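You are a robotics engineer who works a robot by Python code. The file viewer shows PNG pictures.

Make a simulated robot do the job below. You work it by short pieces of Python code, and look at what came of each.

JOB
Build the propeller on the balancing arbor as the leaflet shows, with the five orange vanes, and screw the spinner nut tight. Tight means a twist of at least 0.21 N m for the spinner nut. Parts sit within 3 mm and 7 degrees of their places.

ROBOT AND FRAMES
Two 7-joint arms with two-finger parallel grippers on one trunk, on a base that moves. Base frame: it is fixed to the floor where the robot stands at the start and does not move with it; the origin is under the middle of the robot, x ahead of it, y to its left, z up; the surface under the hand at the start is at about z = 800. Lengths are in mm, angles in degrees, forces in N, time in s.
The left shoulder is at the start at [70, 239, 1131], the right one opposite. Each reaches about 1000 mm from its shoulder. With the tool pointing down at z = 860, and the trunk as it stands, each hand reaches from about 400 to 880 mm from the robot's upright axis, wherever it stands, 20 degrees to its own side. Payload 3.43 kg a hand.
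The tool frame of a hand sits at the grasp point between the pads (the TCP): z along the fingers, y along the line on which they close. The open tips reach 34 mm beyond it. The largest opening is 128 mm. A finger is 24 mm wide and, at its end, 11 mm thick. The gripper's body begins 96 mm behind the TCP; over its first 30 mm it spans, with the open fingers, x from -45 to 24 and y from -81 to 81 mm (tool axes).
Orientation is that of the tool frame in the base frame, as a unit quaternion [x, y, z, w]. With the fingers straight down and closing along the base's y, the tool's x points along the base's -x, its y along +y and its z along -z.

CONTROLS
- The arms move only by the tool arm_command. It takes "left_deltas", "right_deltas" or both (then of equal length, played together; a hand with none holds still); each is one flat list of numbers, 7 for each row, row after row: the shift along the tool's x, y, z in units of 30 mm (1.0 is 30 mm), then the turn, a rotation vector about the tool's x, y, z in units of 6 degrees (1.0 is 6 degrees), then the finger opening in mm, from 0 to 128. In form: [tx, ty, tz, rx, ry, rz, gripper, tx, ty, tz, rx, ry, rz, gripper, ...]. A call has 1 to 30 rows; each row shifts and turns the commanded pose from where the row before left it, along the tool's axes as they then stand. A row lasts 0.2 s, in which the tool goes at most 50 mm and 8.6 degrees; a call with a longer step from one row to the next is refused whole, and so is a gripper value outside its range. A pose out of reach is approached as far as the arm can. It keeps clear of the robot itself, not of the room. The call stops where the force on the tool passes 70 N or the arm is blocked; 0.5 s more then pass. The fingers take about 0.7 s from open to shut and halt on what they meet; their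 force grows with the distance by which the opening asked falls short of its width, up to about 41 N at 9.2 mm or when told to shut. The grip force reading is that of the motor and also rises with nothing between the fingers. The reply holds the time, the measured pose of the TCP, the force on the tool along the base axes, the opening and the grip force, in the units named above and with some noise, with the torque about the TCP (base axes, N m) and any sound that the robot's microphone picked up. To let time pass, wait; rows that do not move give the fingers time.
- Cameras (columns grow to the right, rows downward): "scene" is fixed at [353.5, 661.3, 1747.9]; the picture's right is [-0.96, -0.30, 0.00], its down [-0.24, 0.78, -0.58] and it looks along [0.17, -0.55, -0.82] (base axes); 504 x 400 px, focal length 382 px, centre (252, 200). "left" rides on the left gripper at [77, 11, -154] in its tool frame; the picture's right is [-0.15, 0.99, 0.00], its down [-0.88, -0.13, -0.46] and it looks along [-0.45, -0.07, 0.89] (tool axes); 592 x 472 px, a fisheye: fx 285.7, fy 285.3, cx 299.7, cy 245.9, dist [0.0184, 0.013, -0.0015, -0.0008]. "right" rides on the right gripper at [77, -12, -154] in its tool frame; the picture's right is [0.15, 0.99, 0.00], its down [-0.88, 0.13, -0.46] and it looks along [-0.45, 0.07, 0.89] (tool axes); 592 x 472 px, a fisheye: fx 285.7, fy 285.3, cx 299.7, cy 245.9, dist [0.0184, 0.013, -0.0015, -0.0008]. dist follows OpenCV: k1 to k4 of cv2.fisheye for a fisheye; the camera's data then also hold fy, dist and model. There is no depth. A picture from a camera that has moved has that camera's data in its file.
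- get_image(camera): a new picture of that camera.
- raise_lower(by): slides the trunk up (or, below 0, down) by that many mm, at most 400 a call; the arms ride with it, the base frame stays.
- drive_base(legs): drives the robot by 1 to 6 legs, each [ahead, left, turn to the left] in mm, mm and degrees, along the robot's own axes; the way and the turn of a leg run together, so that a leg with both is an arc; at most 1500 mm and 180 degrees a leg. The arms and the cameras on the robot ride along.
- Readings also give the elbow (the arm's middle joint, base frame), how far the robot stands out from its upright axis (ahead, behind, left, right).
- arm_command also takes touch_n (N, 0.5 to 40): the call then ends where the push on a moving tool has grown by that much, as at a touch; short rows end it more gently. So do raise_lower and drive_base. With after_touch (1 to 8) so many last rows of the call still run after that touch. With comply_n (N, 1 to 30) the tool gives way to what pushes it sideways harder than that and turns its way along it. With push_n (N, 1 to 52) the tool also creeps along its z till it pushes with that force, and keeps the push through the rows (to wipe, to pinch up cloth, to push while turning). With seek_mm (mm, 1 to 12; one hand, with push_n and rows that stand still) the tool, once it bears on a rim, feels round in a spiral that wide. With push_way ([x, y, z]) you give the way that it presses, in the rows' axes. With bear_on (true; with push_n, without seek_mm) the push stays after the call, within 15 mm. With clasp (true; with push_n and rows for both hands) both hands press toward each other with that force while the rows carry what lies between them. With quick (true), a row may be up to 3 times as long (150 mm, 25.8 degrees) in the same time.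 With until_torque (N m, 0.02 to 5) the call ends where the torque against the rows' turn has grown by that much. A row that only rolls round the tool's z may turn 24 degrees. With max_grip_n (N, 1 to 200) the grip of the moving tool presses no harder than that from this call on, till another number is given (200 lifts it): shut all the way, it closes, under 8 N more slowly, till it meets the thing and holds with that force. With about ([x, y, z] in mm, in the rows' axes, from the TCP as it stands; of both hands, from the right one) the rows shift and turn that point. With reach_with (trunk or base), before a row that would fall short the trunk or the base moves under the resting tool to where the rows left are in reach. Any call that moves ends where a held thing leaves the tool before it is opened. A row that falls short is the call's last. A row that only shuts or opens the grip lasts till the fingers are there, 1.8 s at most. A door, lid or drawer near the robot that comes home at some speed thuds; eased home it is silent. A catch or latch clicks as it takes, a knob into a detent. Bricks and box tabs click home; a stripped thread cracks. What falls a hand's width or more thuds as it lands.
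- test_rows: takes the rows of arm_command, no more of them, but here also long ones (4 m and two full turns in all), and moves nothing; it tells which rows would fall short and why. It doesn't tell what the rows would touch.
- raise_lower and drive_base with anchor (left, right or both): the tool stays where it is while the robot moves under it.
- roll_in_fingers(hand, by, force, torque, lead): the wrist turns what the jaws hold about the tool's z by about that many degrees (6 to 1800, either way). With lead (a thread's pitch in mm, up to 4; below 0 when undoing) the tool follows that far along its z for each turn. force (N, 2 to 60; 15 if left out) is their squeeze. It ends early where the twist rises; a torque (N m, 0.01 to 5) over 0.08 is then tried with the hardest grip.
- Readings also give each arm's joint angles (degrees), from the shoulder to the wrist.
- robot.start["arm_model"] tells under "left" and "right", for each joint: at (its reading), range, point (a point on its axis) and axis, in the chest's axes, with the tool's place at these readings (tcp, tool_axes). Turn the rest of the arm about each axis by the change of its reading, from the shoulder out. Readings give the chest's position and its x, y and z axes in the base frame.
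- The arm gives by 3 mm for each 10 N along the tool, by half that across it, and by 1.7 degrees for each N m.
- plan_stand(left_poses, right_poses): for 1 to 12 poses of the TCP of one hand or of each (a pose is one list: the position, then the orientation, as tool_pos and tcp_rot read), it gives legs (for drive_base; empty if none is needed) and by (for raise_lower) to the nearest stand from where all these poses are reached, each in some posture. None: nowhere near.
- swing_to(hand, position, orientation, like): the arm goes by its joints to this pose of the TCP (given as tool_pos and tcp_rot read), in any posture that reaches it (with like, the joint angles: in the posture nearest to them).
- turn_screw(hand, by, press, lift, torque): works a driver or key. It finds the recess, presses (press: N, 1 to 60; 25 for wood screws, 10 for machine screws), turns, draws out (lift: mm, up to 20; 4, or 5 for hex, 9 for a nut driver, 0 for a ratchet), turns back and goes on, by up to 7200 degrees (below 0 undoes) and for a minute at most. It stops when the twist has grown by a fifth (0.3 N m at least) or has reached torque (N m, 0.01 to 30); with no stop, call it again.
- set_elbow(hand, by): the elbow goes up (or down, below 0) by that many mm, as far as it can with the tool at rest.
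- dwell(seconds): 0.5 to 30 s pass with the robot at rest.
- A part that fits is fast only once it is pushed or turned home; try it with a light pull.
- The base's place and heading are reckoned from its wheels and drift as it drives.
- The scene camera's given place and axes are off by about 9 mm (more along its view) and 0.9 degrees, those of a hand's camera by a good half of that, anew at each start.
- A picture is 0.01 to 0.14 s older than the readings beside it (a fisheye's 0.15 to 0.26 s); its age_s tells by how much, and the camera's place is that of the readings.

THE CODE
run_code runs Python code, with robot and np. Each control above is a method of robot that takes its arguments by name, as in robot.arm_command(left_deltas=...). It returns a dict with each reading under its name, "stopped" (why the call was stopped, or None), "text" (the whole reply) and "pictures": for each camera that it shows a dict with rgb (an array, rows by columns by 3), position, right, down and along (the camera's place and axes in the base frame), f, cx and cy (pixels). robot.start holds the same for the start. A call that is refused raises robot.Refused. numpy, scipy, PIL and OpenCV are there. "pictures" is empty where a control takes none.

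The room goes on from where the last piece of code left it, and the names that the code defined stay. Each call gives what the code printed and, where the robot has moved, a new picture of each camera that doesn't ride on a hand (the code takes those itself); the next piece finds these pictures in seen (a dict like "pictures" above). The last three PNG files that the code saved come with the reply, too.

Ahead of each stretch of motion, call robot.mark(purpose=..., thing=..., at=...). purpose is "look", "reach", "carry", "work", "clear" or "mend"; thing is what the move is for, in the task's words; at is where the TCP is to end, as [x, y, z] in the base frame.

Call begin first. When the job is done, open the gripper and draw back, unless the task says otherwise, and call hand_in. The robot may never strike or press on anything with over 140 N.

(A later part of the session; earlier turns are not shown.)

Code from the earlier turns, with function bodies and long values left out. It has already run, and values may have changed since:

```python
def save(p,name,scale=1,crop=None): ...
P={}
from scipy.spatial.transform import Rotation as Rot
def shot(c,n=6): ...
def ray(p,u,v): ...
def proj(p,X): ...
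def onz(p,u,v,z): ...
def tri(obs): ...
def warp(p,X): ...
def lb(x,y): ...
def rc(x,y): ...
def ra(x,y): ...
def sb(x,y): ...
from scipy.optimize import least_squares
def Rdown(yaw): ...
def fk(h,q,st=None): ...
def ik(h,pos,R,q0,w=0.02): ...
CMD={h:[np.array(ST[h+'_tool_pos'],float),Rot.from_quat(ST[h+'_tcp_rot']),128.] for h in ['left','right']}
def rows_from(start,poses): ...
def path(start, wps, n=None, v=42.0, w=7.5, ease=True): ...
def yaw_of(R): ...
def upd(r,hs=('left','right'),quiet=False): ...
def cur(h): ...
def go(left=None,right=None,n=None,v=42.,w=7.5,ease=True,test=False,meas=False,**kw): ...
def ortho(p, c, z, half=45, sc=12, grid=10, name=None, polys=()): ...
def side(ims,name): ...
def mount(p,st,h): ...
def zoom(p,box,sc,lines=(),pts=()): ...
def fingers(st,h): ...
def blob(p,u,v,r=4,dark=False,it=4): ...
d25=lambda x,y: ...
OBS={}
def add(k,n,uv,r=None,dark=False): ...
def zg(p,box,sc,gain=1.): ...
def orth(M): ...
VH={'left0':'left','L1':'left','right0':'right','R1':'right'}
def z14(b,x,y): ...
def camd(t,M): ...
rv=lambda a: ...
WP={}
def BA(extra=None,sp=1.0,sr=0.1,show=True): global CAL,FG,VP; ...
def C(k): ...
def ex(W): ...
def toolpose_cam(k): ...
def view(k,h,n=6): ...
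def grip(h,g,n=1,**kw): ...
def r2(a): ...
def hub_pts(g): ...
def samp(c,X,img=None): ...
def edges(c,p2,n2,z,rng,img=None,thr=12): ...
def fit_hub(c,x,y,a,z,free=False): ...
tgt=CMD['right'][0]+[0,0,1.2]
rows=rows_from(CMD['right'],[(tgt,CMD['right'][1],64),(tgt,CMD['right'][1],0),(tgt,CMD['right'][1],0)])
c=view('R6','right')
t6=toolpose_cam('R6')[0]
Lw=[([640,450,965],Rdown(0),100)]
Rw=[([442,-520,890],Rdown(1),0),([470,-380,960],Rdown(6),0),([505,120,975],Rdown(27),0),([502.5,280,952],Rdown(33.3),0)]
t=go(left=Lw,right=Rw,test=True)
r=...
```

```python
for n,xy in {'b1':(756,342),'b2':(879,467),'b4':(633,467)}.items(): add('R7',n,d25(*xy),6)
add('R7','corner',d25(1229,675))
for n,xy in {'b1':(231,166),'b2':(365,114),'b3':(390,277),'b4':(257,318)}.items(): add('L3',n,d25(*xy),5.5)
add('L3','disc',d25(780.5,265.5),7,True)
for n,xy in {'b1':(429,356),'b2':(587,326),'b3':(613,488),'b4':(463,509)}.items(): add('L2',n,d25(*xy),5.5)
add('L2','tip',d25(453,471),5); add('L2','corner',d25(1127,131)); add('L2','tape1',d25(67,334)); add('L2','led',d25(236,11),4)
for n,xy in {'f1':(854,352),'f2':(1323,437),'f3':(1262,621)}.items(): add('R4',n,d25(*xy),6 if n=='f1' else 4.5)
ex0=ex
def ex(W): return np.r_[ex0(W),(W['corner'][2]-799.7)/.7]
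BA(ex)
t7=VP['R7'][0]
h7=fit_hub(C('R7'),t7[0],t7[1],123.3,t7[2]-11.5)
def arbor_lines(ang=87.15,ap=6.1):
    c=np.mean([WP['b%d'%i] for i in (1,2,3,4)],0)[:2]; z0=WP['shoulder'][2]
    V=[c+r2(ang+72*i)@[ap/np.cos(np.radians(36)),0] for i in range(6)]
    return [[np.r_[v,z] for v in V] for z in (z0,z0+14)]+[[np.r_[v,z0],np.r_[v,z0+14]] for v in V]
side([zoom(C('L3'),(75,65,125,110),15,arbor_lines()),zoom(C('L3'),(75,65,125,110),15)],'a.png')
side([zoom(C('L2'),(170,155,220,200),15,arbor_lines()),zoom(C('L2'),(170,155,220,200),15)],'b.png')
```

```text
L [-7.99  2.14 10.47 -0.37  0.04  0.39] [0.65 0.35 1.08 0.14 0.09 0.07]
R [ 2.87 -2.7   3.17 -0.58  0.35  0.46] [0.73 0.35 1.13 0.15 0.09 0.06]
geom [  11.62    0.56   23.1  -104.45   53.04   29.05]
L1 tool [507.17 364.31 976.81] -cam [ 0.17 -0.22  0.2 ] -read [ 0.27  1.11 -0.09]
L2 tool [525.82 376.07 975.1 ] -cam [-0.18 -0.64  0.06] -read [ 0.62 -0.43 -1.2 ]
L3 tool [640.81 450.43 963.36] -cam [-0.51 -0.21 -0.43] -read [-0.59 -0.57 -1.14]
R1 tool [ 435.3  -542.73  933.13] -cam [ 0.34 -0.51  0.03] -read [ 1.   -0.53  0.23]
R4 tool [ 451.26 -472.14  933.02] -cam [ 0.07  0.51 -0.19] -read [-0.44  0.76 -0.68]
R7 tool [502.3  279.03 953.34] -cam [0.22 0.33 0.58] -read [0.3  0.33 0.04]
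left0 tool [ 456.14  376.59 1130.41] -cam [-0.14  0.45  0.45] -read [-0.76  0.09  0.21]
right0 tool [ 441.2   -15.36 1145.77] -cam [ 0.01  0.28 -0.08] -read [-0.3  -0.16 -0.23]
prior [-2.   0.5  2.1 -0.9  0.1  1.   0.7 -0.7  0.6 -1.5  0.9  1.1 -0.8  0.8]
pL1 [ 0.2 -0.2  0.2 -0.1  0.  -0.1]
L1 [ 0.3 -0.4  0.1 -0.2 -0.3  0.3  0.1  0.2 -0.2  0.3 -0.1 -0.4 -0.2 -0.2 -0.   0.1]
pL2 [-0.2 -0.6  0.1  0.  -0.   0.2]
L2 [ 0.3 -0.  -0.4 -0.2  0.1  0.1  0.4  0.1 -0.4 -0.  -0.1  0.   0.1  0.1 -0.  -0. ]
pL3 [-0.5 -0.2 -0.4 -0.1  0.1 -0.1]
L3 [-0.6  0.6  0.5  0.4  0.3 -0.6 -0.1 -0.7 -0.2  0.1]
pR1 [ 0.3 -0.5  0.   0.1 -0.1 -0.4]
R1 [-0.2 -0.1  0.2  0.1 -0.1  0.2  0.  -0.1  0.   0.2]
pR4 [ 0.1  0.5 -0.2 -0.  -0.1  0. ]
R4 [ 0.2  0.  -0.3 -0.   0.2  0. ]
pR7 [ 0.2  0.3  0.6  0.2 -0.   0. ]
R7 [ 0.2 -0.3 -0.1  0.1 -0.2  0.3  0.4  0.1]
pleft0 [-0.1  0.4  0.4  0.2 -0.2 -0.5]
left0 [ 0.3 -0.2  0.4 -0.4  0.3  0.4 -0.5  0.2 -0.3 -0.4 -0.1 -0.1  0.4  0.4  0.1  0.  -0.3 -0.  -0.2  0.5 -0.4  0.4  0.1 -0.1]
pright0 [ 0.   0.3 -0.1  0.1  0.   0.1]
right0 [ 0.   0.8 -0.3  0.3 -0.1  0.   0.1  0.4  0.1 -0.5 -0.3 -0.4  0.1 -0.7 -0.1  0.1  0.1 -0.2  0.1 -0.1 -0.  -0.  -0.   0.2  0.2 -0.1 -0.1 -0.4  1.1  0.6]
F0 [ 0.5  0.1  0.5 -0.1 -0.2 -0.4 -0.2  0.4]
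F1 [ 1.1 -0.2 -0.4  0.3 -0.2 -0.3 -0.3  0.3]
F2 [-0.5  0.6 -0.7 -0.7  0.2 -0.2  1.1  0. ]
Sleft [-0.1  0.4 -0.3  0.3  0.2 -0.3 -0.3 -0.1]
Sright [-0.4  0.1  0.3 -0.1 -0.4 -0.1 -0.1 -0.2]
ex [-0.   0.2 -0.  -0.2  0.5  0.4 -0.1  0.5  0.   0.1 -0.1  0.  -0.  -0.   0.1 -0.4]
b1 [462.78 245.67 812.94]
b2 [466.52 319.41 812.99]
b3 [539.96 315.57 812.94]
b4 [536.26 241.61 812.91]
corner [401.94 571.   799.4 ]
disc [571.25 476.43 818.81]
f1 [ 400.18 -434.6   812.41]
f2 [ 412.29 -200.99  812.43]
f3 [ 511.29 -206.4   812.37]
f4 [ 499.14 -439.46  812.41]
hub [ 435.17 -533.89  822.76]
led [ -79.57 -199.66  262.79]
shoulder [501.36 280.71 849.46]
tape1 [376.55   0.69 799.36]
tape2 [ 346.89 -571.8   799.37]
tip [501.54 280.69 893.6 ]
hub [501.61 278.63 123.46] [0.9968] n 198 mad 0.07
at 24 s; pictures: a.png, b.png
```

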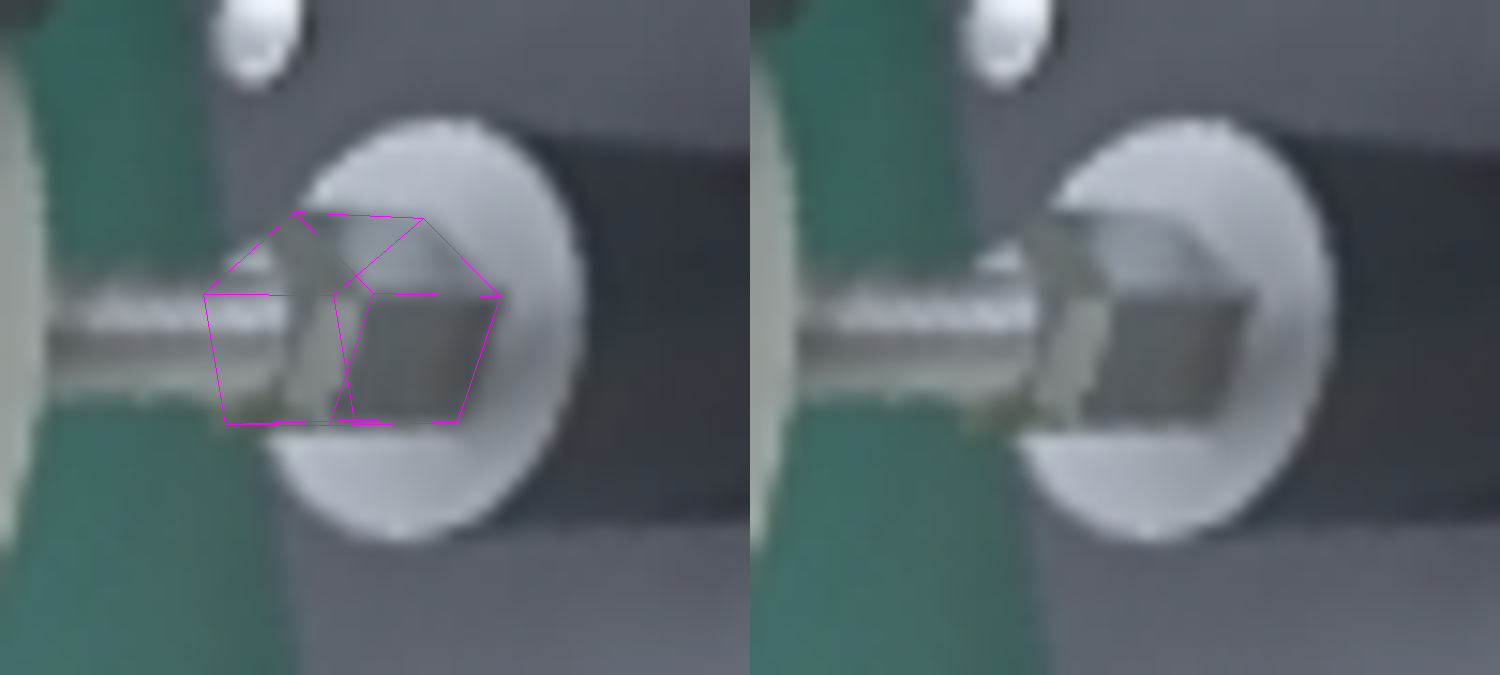

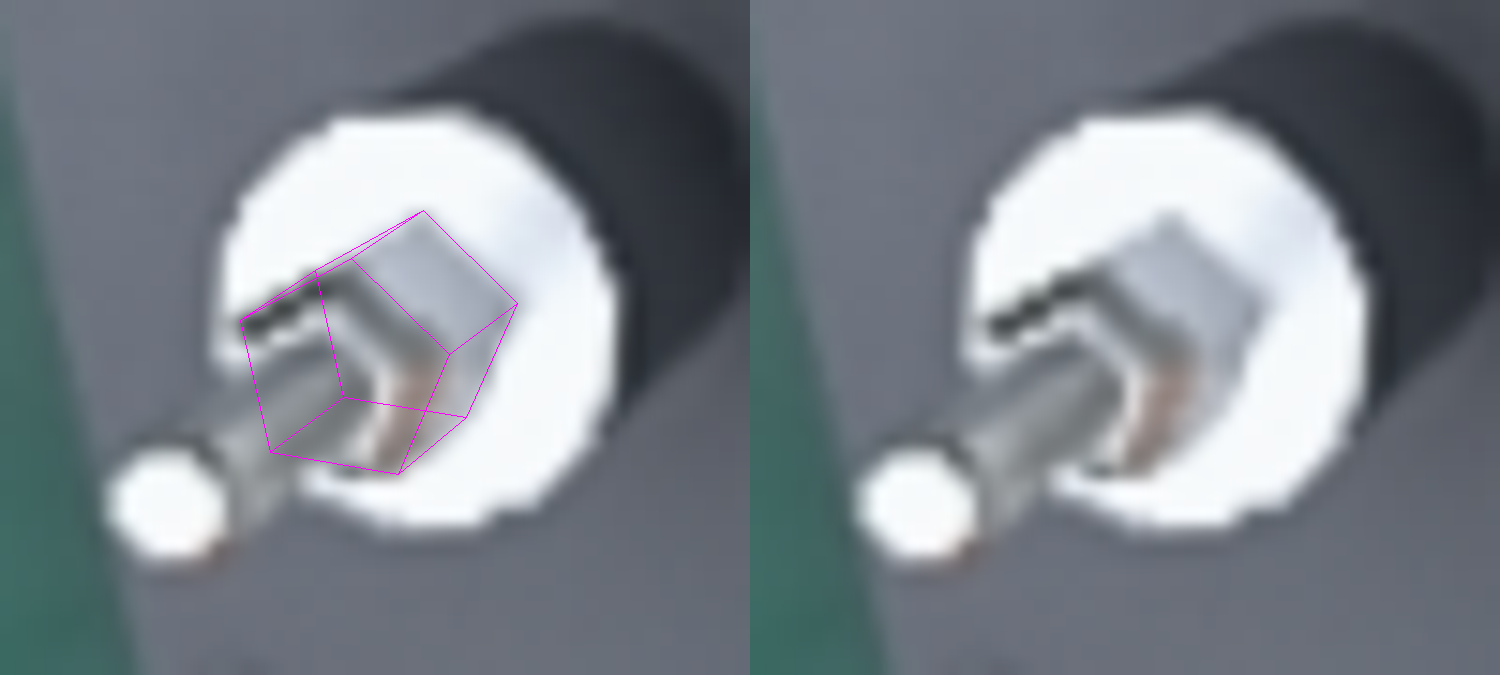

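```python
AX=np.mean([WP['b%d'%i] for i in (1,2,3,4)],0)[:2]
def locate(k,names=('b1','b2','b3','b4'),rad=6.3,sp=.8,sr=.08):
    # refine tool pose of view k from known bright bolts
    VP.pop(k,None); c=C(k); got=[]
    for n in names:
        uv=proj(c,WP[n]); 
        if not(8<uv[0]<584 and 8<uv[1]<330): continue
        r=rad*290/np.linalg.norm(WP[n]-c['position']); b=blob(c,*uv,r=r)
        rgb=c['rgb'][int(round(b[1])),int(round(b[0]))]
        ring=np.array([c['rgb'][int(round(b[1]+r*.95*np.sin(a))),int(round(b[0]+r*.95*np.cos(a)))].max() for a in np.linspace(0,6.28,16)])
        if np.linalg.norm(b-uv)<4 and rgb.min()>150 and ring.max()<rgb.mean()-15: OBS[(k,n)]=b; got.append(n)
    t0,R0_=toolpose_cam(k); ct,cM=CAL[VH[k]]
    if not got: print('no bolts'); VP[k]=(t0,R0_); return C(k)
    def f(x):
        R=rv(x[3:])@R0_; return np.r_[x[:3]/sp,x[3:]/sr,(proj(camd(t0+x[:3]+R@ct,R@cM),np.array([WP[n] for n in got]))-np.array([OBS[(k,n)] for n in got])).ravel()/.2]
    s=least_squares(f,np.zeros(6)); VP[k]=(t0+s.x[:3],rv(s.x[3:])@R0_)
    print(k,got,'tool',VP[k][0],'d',s.x,'res',np.round(s.fun[6:]*.2,1)); return C(k)
robot.mark(purpose='carry',thing='hub',at=[501.4,280.6,884.5])
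b=CMD['right'][0]+[-.4,1.8,0]
r=go(right=[(b+[0,0,-15],Rdown(32.9),0),(b+[0,0,-42],Rdown(32.9),0)],n=5)
view('R8','right'); c=locate('R8'); t=VP['R8'][0]; h8=fit_hub(c,t[0],t[1],123.1,t[2]-12); print(AX)
view('L4','left'); side([zg(P['R8'],(200,110,400,310),4),zg(P['L4'],(20,30,180,150),6)],'a.png')
```

```text
t 25.2 stopped: None {"right joints allow a turn about the tool's z of": [290.0, -40.0]}
  right [500.9, 280.8, 911.2] yaw 32.99 zax [-0.01 -0.36] F [0.1, 0.2, -1.3] M [0.02, -0.02, -0.01] open 56.9 gf 41.3 
    q [92.0, -20.8, -89.4, 68.4, -88.5, 90.8, -123.7]
R8 cam-tool [499.73 279.73 910.41] read [500.9, 280.8, 911.2] cmd [502.1 281.8 910. ]
R8 ['b1', 'b2', 'b4'] tool [500.8  280.49 911.78] d [ 0.48  0.22  0.97 -0.   -0.02 -0.01] res [ 0.2 -0.1 -0.  -0.  -0.2  0.1]
hub [500.26 280.22 122.91] [0.9993] n 198 mad 0.07
[501.38 280.57]
L4 cam-tool [640.88 450.37 963.18] read [641.0, 451.2, 964.6] cmd [640. 450. 965.]
at 25 s; pictures: scene, a.png
```

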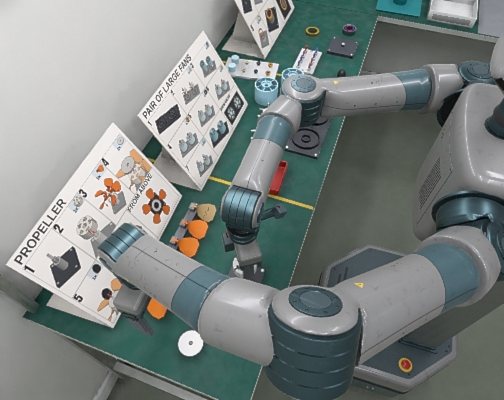

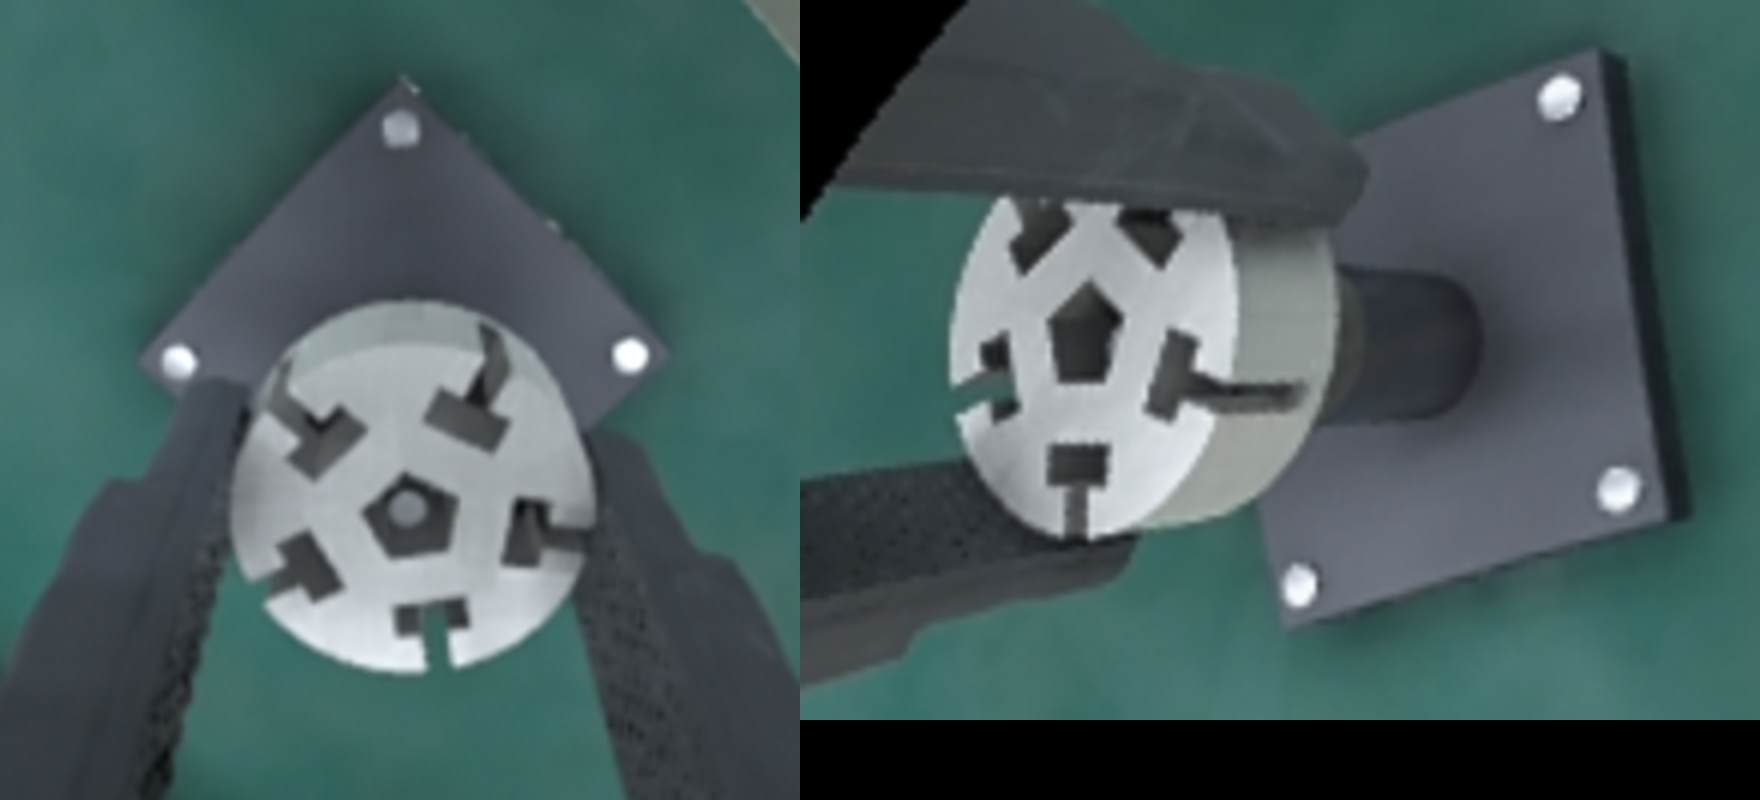

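```python
b=CMD['right'][0]+[1.0,.35,0]
r=go(right=[(b+[0,0,-5],Rdown(33.0),0),(b+[0,0,-31],Rdown(33.0),0)],n=8,ease=False,touch_n=10)
view('R9','right'); c=locate('R9'); t=VP['R9'][0]; h9=fit_hub(c,t[0],t[1],123.1,t[2]-12); print(AX)
view('L5','left'); side([zg(P['R9'],(200,110,400,310),4),zg(P['L5'],(20,30,180,150),6)],'a.png')
```

```text
t 27.7 stopped: stopped in row 8 (right hand): the force on the tool changed by as much as was asked; the commanded pose now lies on the row's line, as far along as the tool got {"right joints allow a turn about the tool's z of": [290.0, -40.0], 'stopped in row 8 (right hand)': "the force on the tool changed by as much as was asked; the commanded pose now lies on the row's line, as far along as the tool got"}
  right [501.7, 282.4, 884.9] yaw 32.77 zax [ 0.14 -0.08] F [-0.9, -0.2, 0.8] M [0.03, 0.07, 0.02] open 56.9 gf 40.4 
    q [89.9, -20.9, -91.2, 68.1, -90.0, 88.9, -124.0]
R9 cam-tool [501.79 280.25 883.48] read [501.7, 282.4, 884.9] cmd [501.7 282.4 884.9]
R9 ['b1', 'b2', 'b4'] tool [502.19 281.19 884.73] d [ 0.45 -0.13  0.54 -0.02 -0.02  0.06] res [-0.   0.   0.1 -0.2 -0.1  0.2]
hub [501.66 280.98 122.86] [1.0004] n 191 mad 0.07
[501.38 280.57]
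L5 cam-tool [640.86 450.46 963.08] read [641.0, 451.2, 964.6] cmd [640. 450. 965.]
at 28 s; pictures: scene, a.png
```

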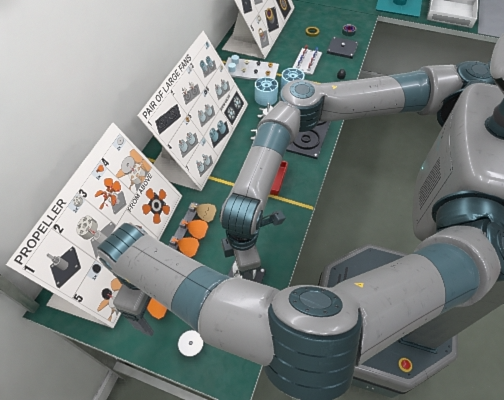

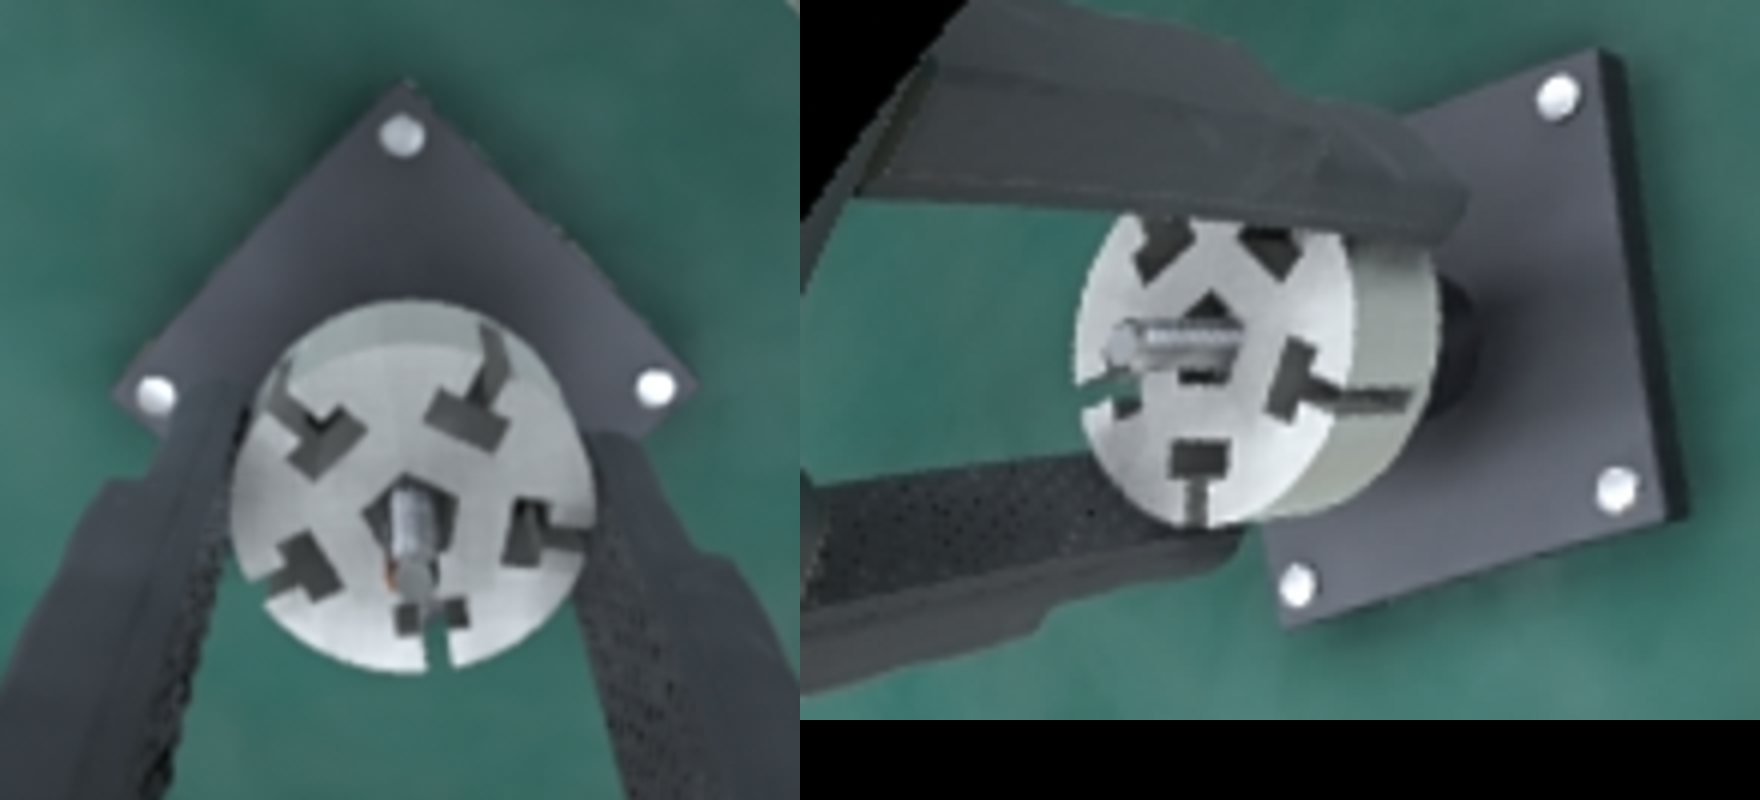

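```python
zg(P['L3'],(190,185,315,280),12).save('a.png')
zg(P['R7'],(80,180,215,315),10).save('b.png')
zg(P['R9'],(30,190,215,350),8).save('c.png')
```

```text
at 28 s; pictures: a.png, b.png, c.png
```

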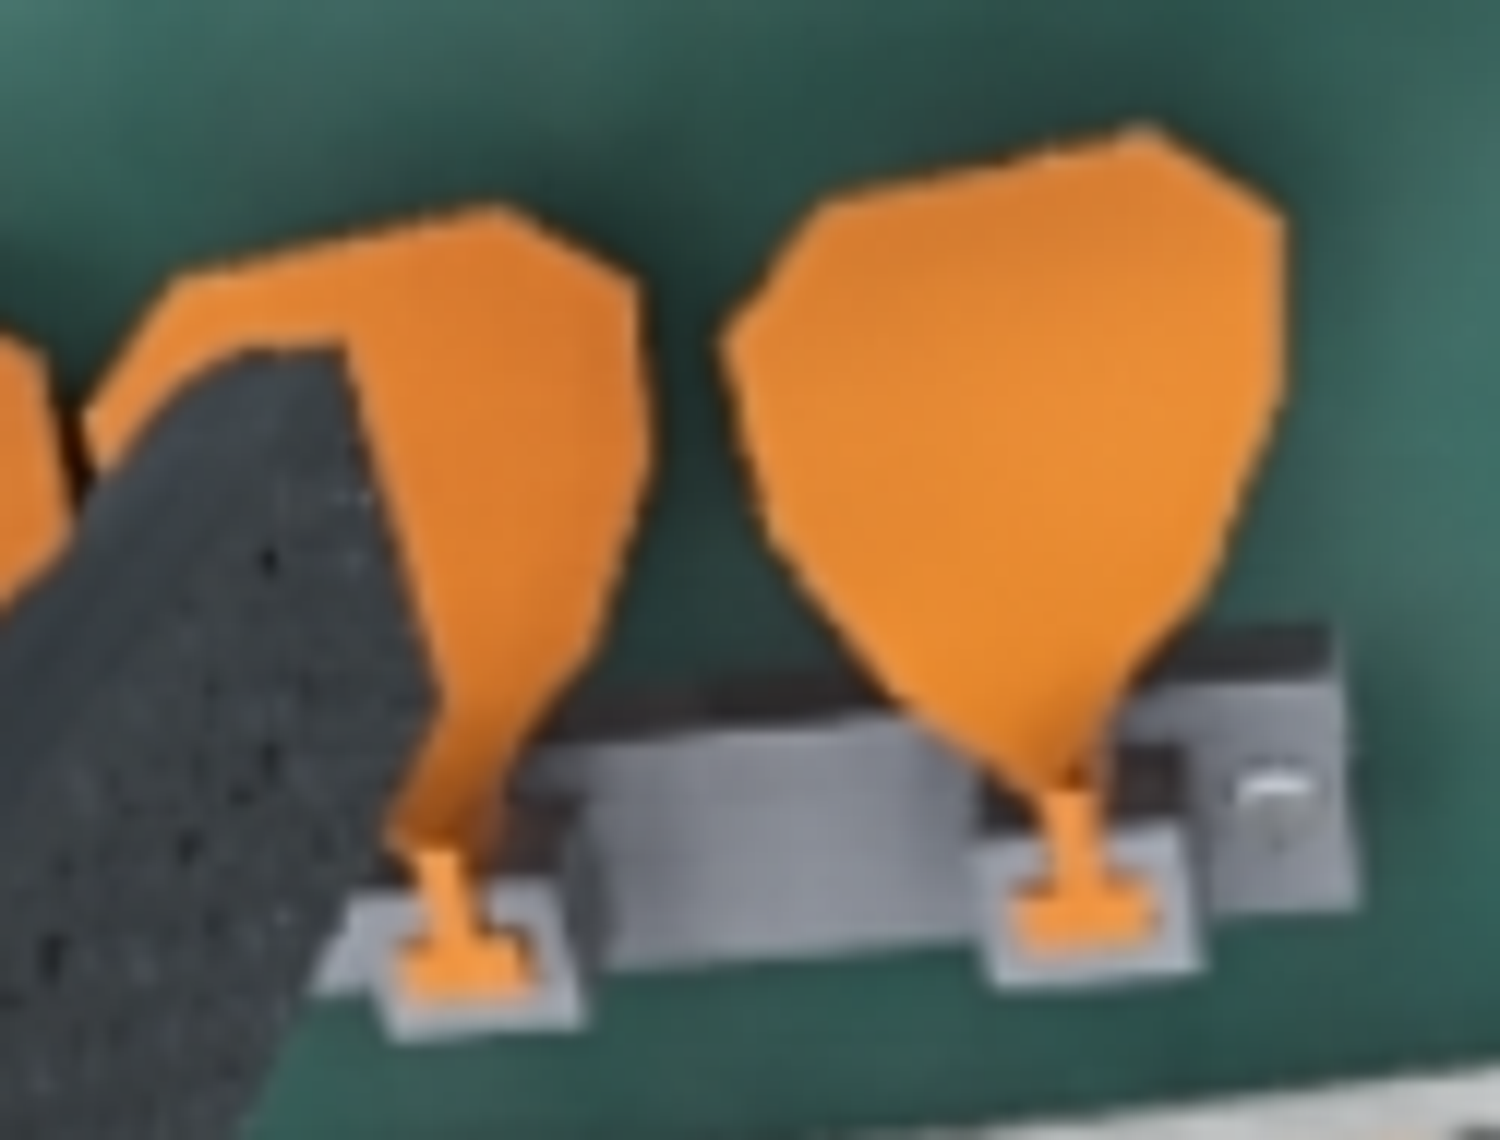

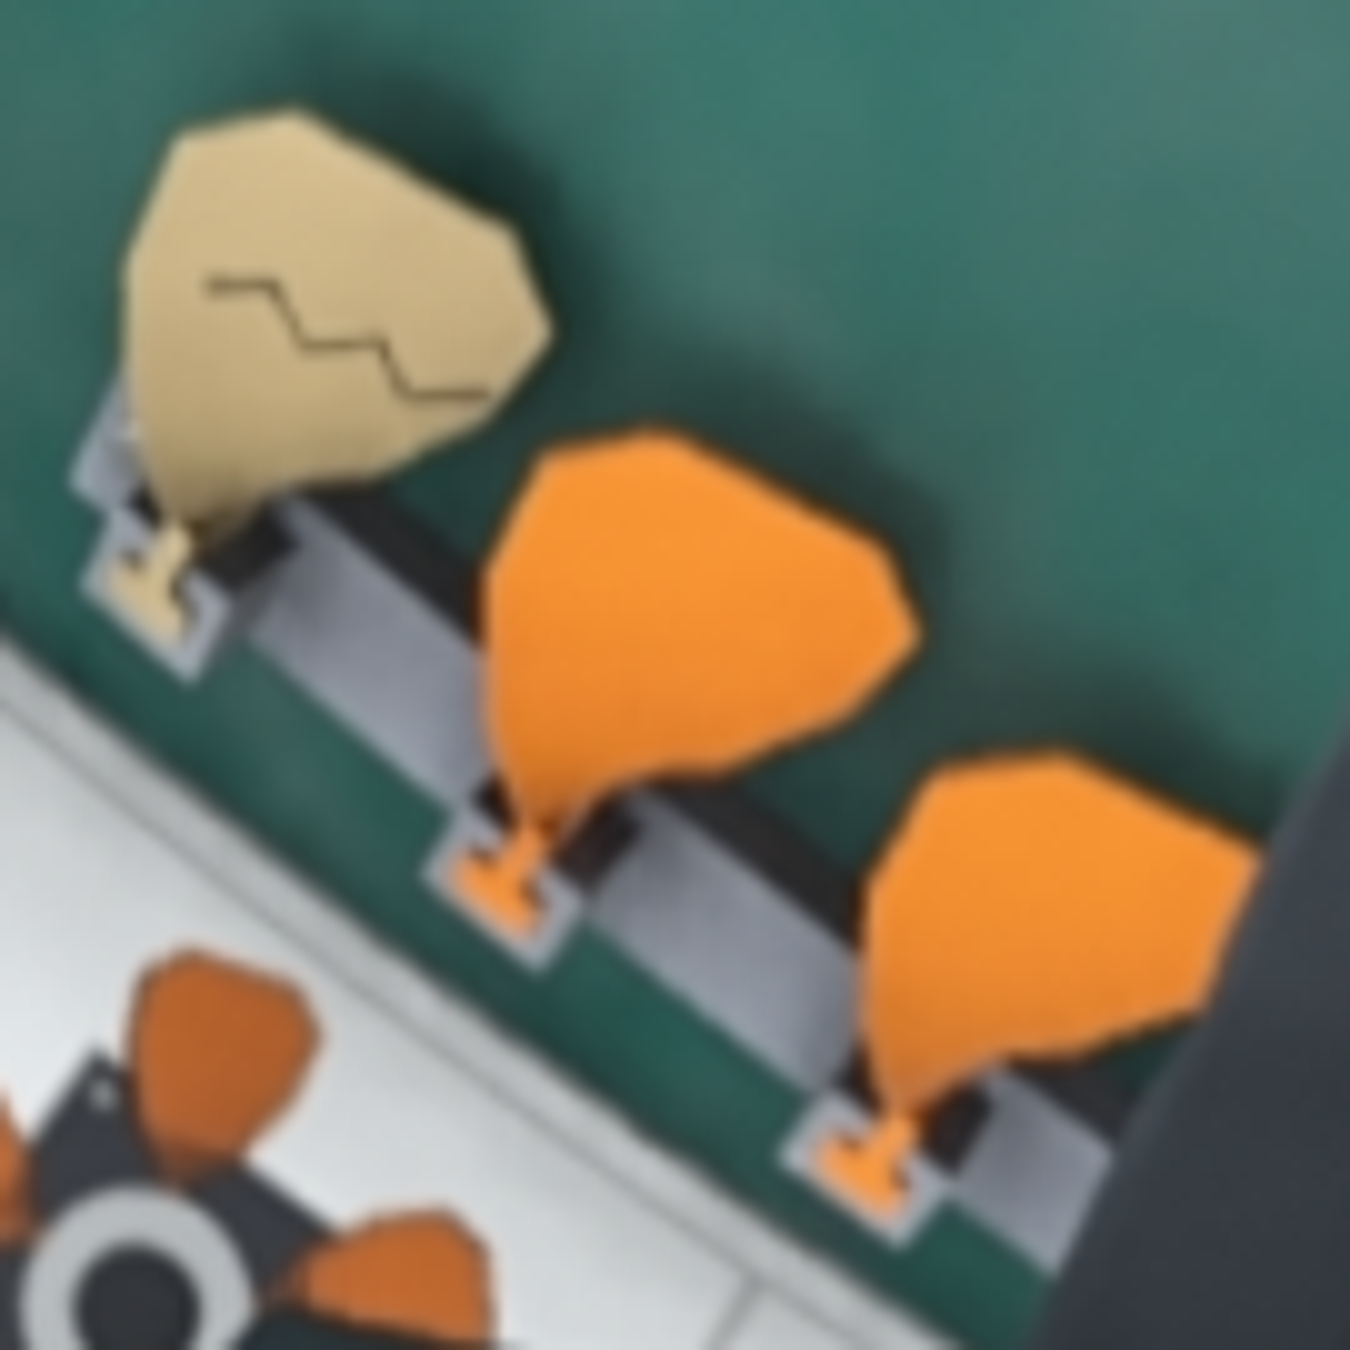

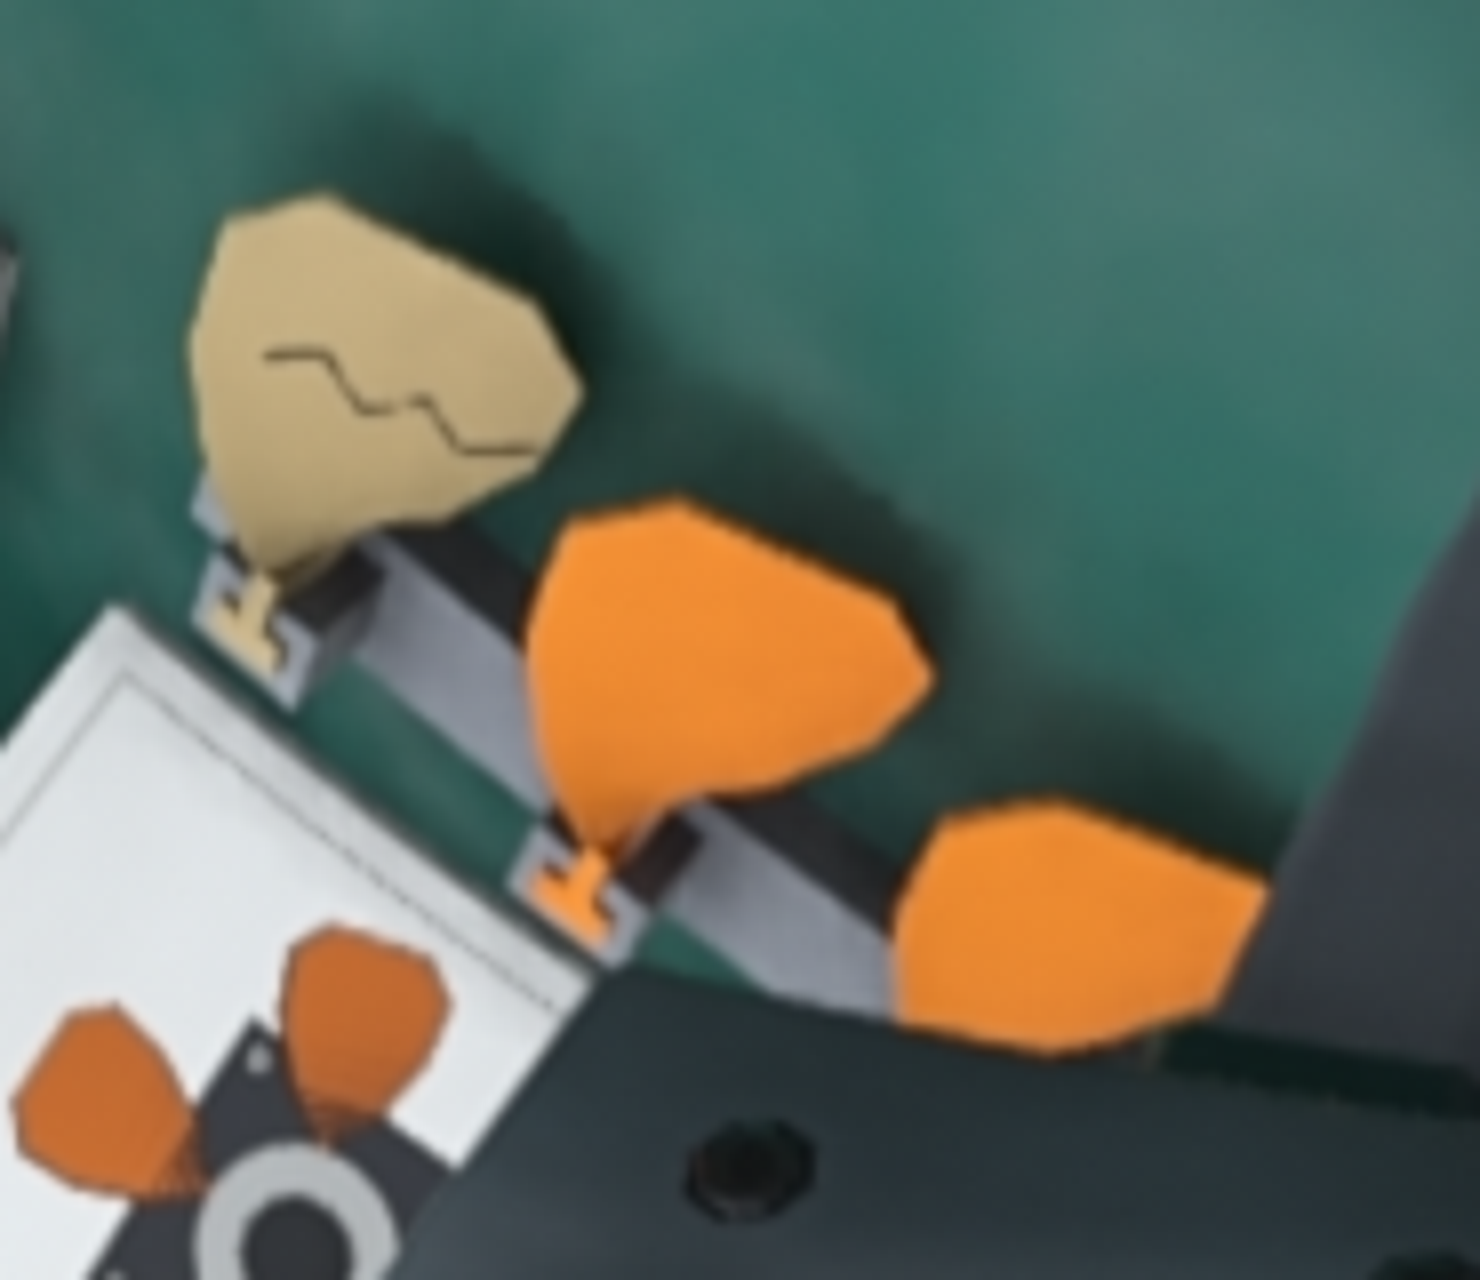

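```python
VO=[('L3',(190,185),12,5,dict(tA=(826,204),tB=(1148,126),A1=(722,340),B1=(1285,216),A2=(768,535),B2=(1286,390),A3=(890,695),B3=(1203,598),ne=(1068,792),hA=(1018,953),hB=(1155,940),pA=(990,990),pB=(1206,970))),
('L3',(190,185),12,4,dict(tA=(180,278),tB=(498,203),A1=(83,418),B1=(636,285),B2=(654,450),B3=(590,655),ne=(435,850),hA=(405,1003),hB=(535,993),pA=(393,1042),pB=(587,1024))),
('R7',(80,180),10,1,dict(tA=(660,428),tB=(883,545),B1=(921,636),B2=(845,718),B3=(725,772),A1=(543,457),A2=(485,578),A3=(490,730),ne=(535,833),pA=(424,872),pB=(538,970),hA=(455,880),hB=(522,938))),
('R7',(80,180),10,0,dict(tA=(295,108),tB=(510,232),B1=(553,332),B2=(487,420),B3=(378,477),A1=(178,140),A2=(127,266),ne=(180,530),pA=(82,587),pB=(190,683),hA=(110,590),hB=(173,647))),
('R9',(30,190),8,1,dict(tA=(680,497),tB=(893,602),B1=(935,678),B2=(875,745),B3=(768,793),A1=(570,520),A2=(527,635),ne=(598,853))),
('R9',(30,190),8,0,dict(tA=(327,193),tB=(535,303),B1=(584,390),B2=(538,468),B3=(440,523),A1=(226,220),A2=(189,343),ne=(265,578),pA=(192,620),pB=(292,712)))]
vn=sorted({n for v in VO for n in v[4]}); CC={k:C(k) for k in ['L3','R7','R9']}
def f(x):
    d=np.r_[x[:2],0];X=dict(zip(vn,x[2:].reshape(-1,3)))
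    return np.concatenate([proj(CC[k],X[n]+(i-5)*d)-(np.array(o)+np.array(uv)/s-.5) for k,o,s,i,D in VO for n,uv in D.items()])
s=least_squares(f,np.r_[3,60,np.tile([680,410,840],len(vn))],loss='soft_l1'); print(s.x[:2],np.std(s.fun))
PITCH=np.r_[s.x[:2],0]; VX=dict(zip(vn,s.x[2:].reshape(-1,3)))
RA=np.degrees(np.arctan2(PITCH[1],PITCH[0]))-90; print('rack angle',RA)
O5=(VX['hA']+VX['hB'])/2; print(O5)
for n in vn: print(n,VX[n],Rot.from_euler('z',-(RA+180),degrees=True).apply(VX[n]-O5))
print('leaflet',tri([(C('L3'),*d25(215,744)),(C('R7'),*d25(189,601))]), tri([(C('L3'),*d25(876,674)),(C('left0'),*d25(944,740))]))
```

```text
[ 2.9  59.82] 0.2680874486285448
rack angle -2.775435498741942
[730.51 418.56 833.54]
A1 [667.06 397.73 831.84] [62.37 23.88 -1.7 ]
A2 [684.27 399.25 835.67] [45.25 21.53  2.13]
A3 [698.1  408.32 841.64] [31.88 11.8   8.1 ]
B1 [670.09 445.88 811.59] [ 61.67 -24.37 -21.95]
B2 [686.91 443.61 811.65] [ 44.76 -22.91 -21.89]
B3 [705.93 433.33 812.88] [ 25.27 -13.57 -20.67]
hA [730.11 412.43 833.61] [0.1  6.14 0.07]
hB [730.91 424.69 833.47] [-0.1  -6.14 -0.07]
ne [714.2  419.35 833.52] [16.33 -0.   -0.02]
pA [735.59 408.1  830.86] [-5.58 10.2  -2.69]
pB [735.48 428.5  832.39] [ -4.48 -10.17  -1.15]
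tA [657.83 407.8  825.85] [72.07 14.27 -7.69]
tB [658.49 436.44 816.92] [ 72.8  -14.37 -16.63]
leaflet (array([765.59,  80.43, 807.01]), [array([ 0.1, -0.3]), array([-0.3,  0.2])]) (array([769.71, 498.4 , 804.41]), [array([-0.3,  0.3]), array([ 0.2, -0.2])])
at 28 s; pictures: none, as the robot has not moved
```

```python
side([ortho(C(k),(405,-655),800,half=38,sc=8) for k in ['R1','R4','R5']],'a.png')
for k in ['R1','R4','R5']: print(C(k)['position'])
zg(P['L3'],(260,270,360,340),12).rotate(180).save('b.png')
```

```text
[ 354.58 -543.07 1084.02]
[ 370.57 -476.51 1083.87]
[ 357.58 -545.99  991.96]
at 28 s; pictures: a.png, b.png
```

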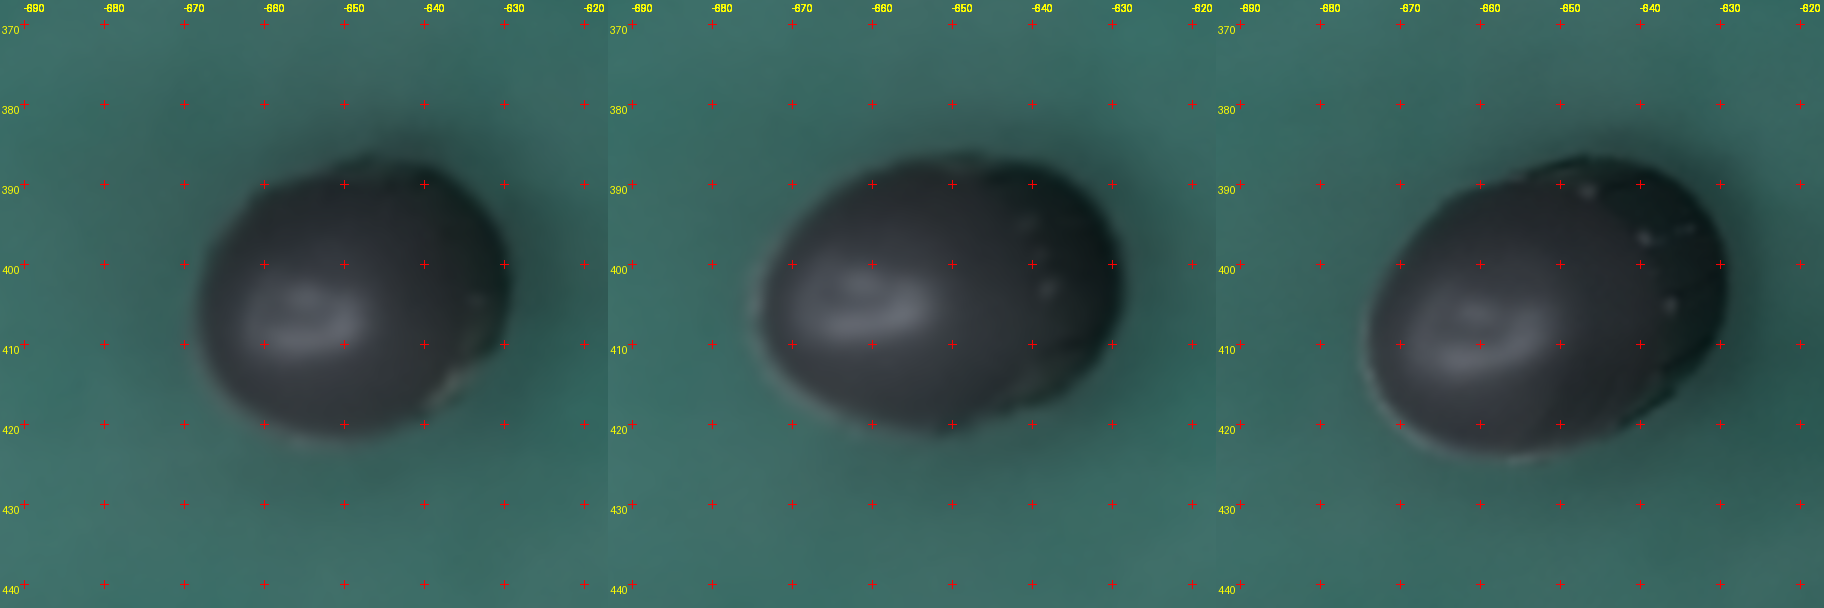

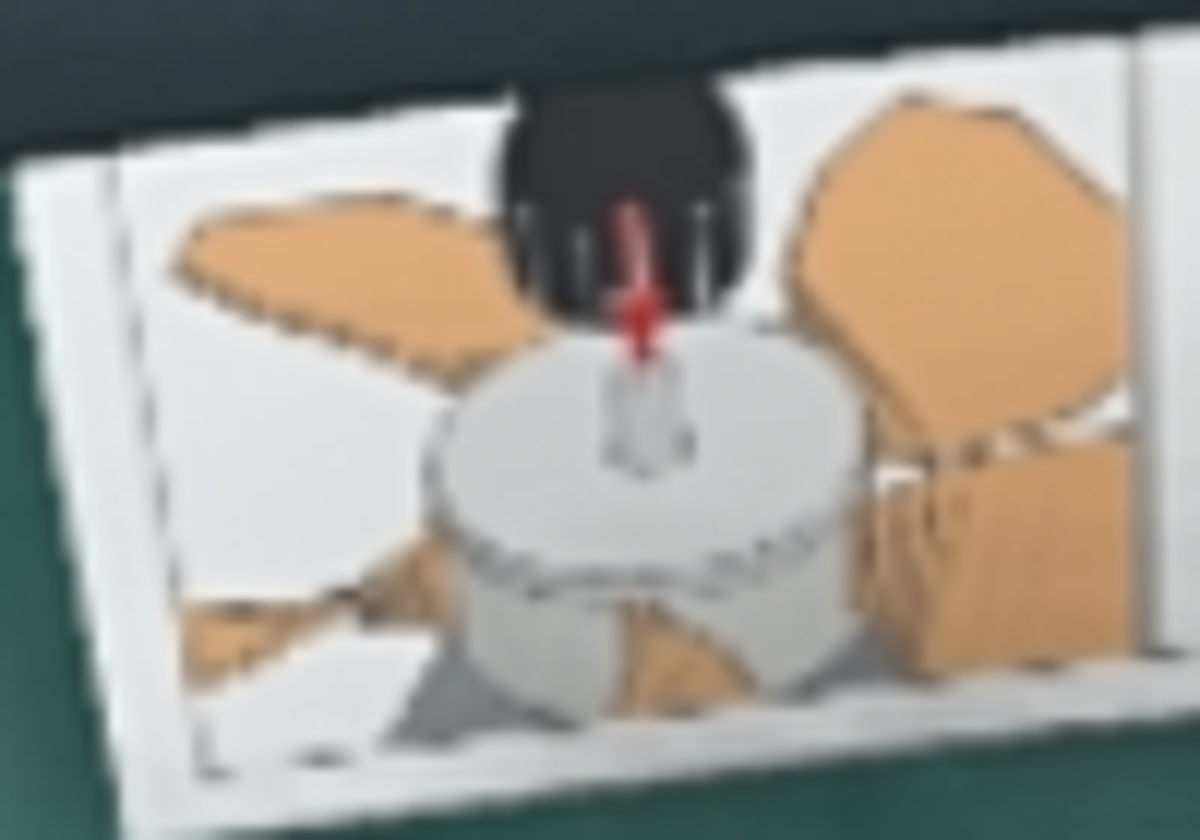

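```python
def seq(h,poses,**kw):
    r=robot.arm_command(**{h+'_deltas':rows_from(CMD[h],poses)},**kw); upd(r,[h])
    CMD[h]=[np.array(poses[-1][0],float),poses[-1][1],poses[-1][2]]
    if r['stopped']: CMD[h]=cur(h)
    return r
robot.mark(purpose='clear',thing='hub',at=[501,278,945])
p0,R_,_=CMD['right']
r=seq('right',[(p0,R_,76),(p0+[0,0,10],R_,80),(p0+[0,0,35],R_,80),(p0+[0,-4,60],R_,80)])
Rw=[([495,120,975],Rdown(25),80),([440,-450,965],Rdown(-15),70),([406,-630,915],Rdown(-25),62),([403,-644,880],Rdown(-25),60)]
t=go(right=Rw,v=45,test=True)
if 'short' not in t and not r['stopped']:
    robot.mark(purpose='reach',thing='spinner nut',at=[402,-644,837])
    r=go(right=Rw,v=45)
    c=view('R10','right'); ortho(c,(405,-645),800,half=38,sc=12,name='a.png'); print(c['position'])
    view('L6','left'); zg(P['L6'],(20,30,180,150),8).save('b.png')
```

```text
t 29.3 stopped: None {"right joints allow a turn about the tool's z of": [300.0, -40.0]}
  right [501.7, 278.4, 943.8] yaw 32.88 zax [-0.08 -0.14] F [0.8, -0.1, -0.5] M [0.01, 0.02, 0.02] open 80.3 gf 0.0 
    q [94.8, -20.4, -87.2, 68.4, -86.4, 92.7, -123.9]
24 rows: every row is in reach
t 35.5 stopped: None {"right joints allow a turn about the tool's z of": [310.0, -20.0]}
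  right [408.1, -645.5, 880.3] yaw -24.60 zax [ 0.11 -0.02] F [-1.2, 0.4, 0.6] M [0.02, 0.0, 0.01] open 59.0 gf 0.0 
    q [82.4, 94.6, -85.0, 104.3, -90.1, 87.1, -145.7]
R10 cam-tool [ 408.72 -645.49  878.65] read [408.1, -645.5, 880.3] cmd [ 403. -644.  880.]
[ 329.47 -625.6  1029.99]
L6 cam-tool [641.24 449.89 964.53] read [641.4, 449.0, 965.2] cmd [640. 450. 965.]
at 35 s; pictures: scene, a.png, b.png
```

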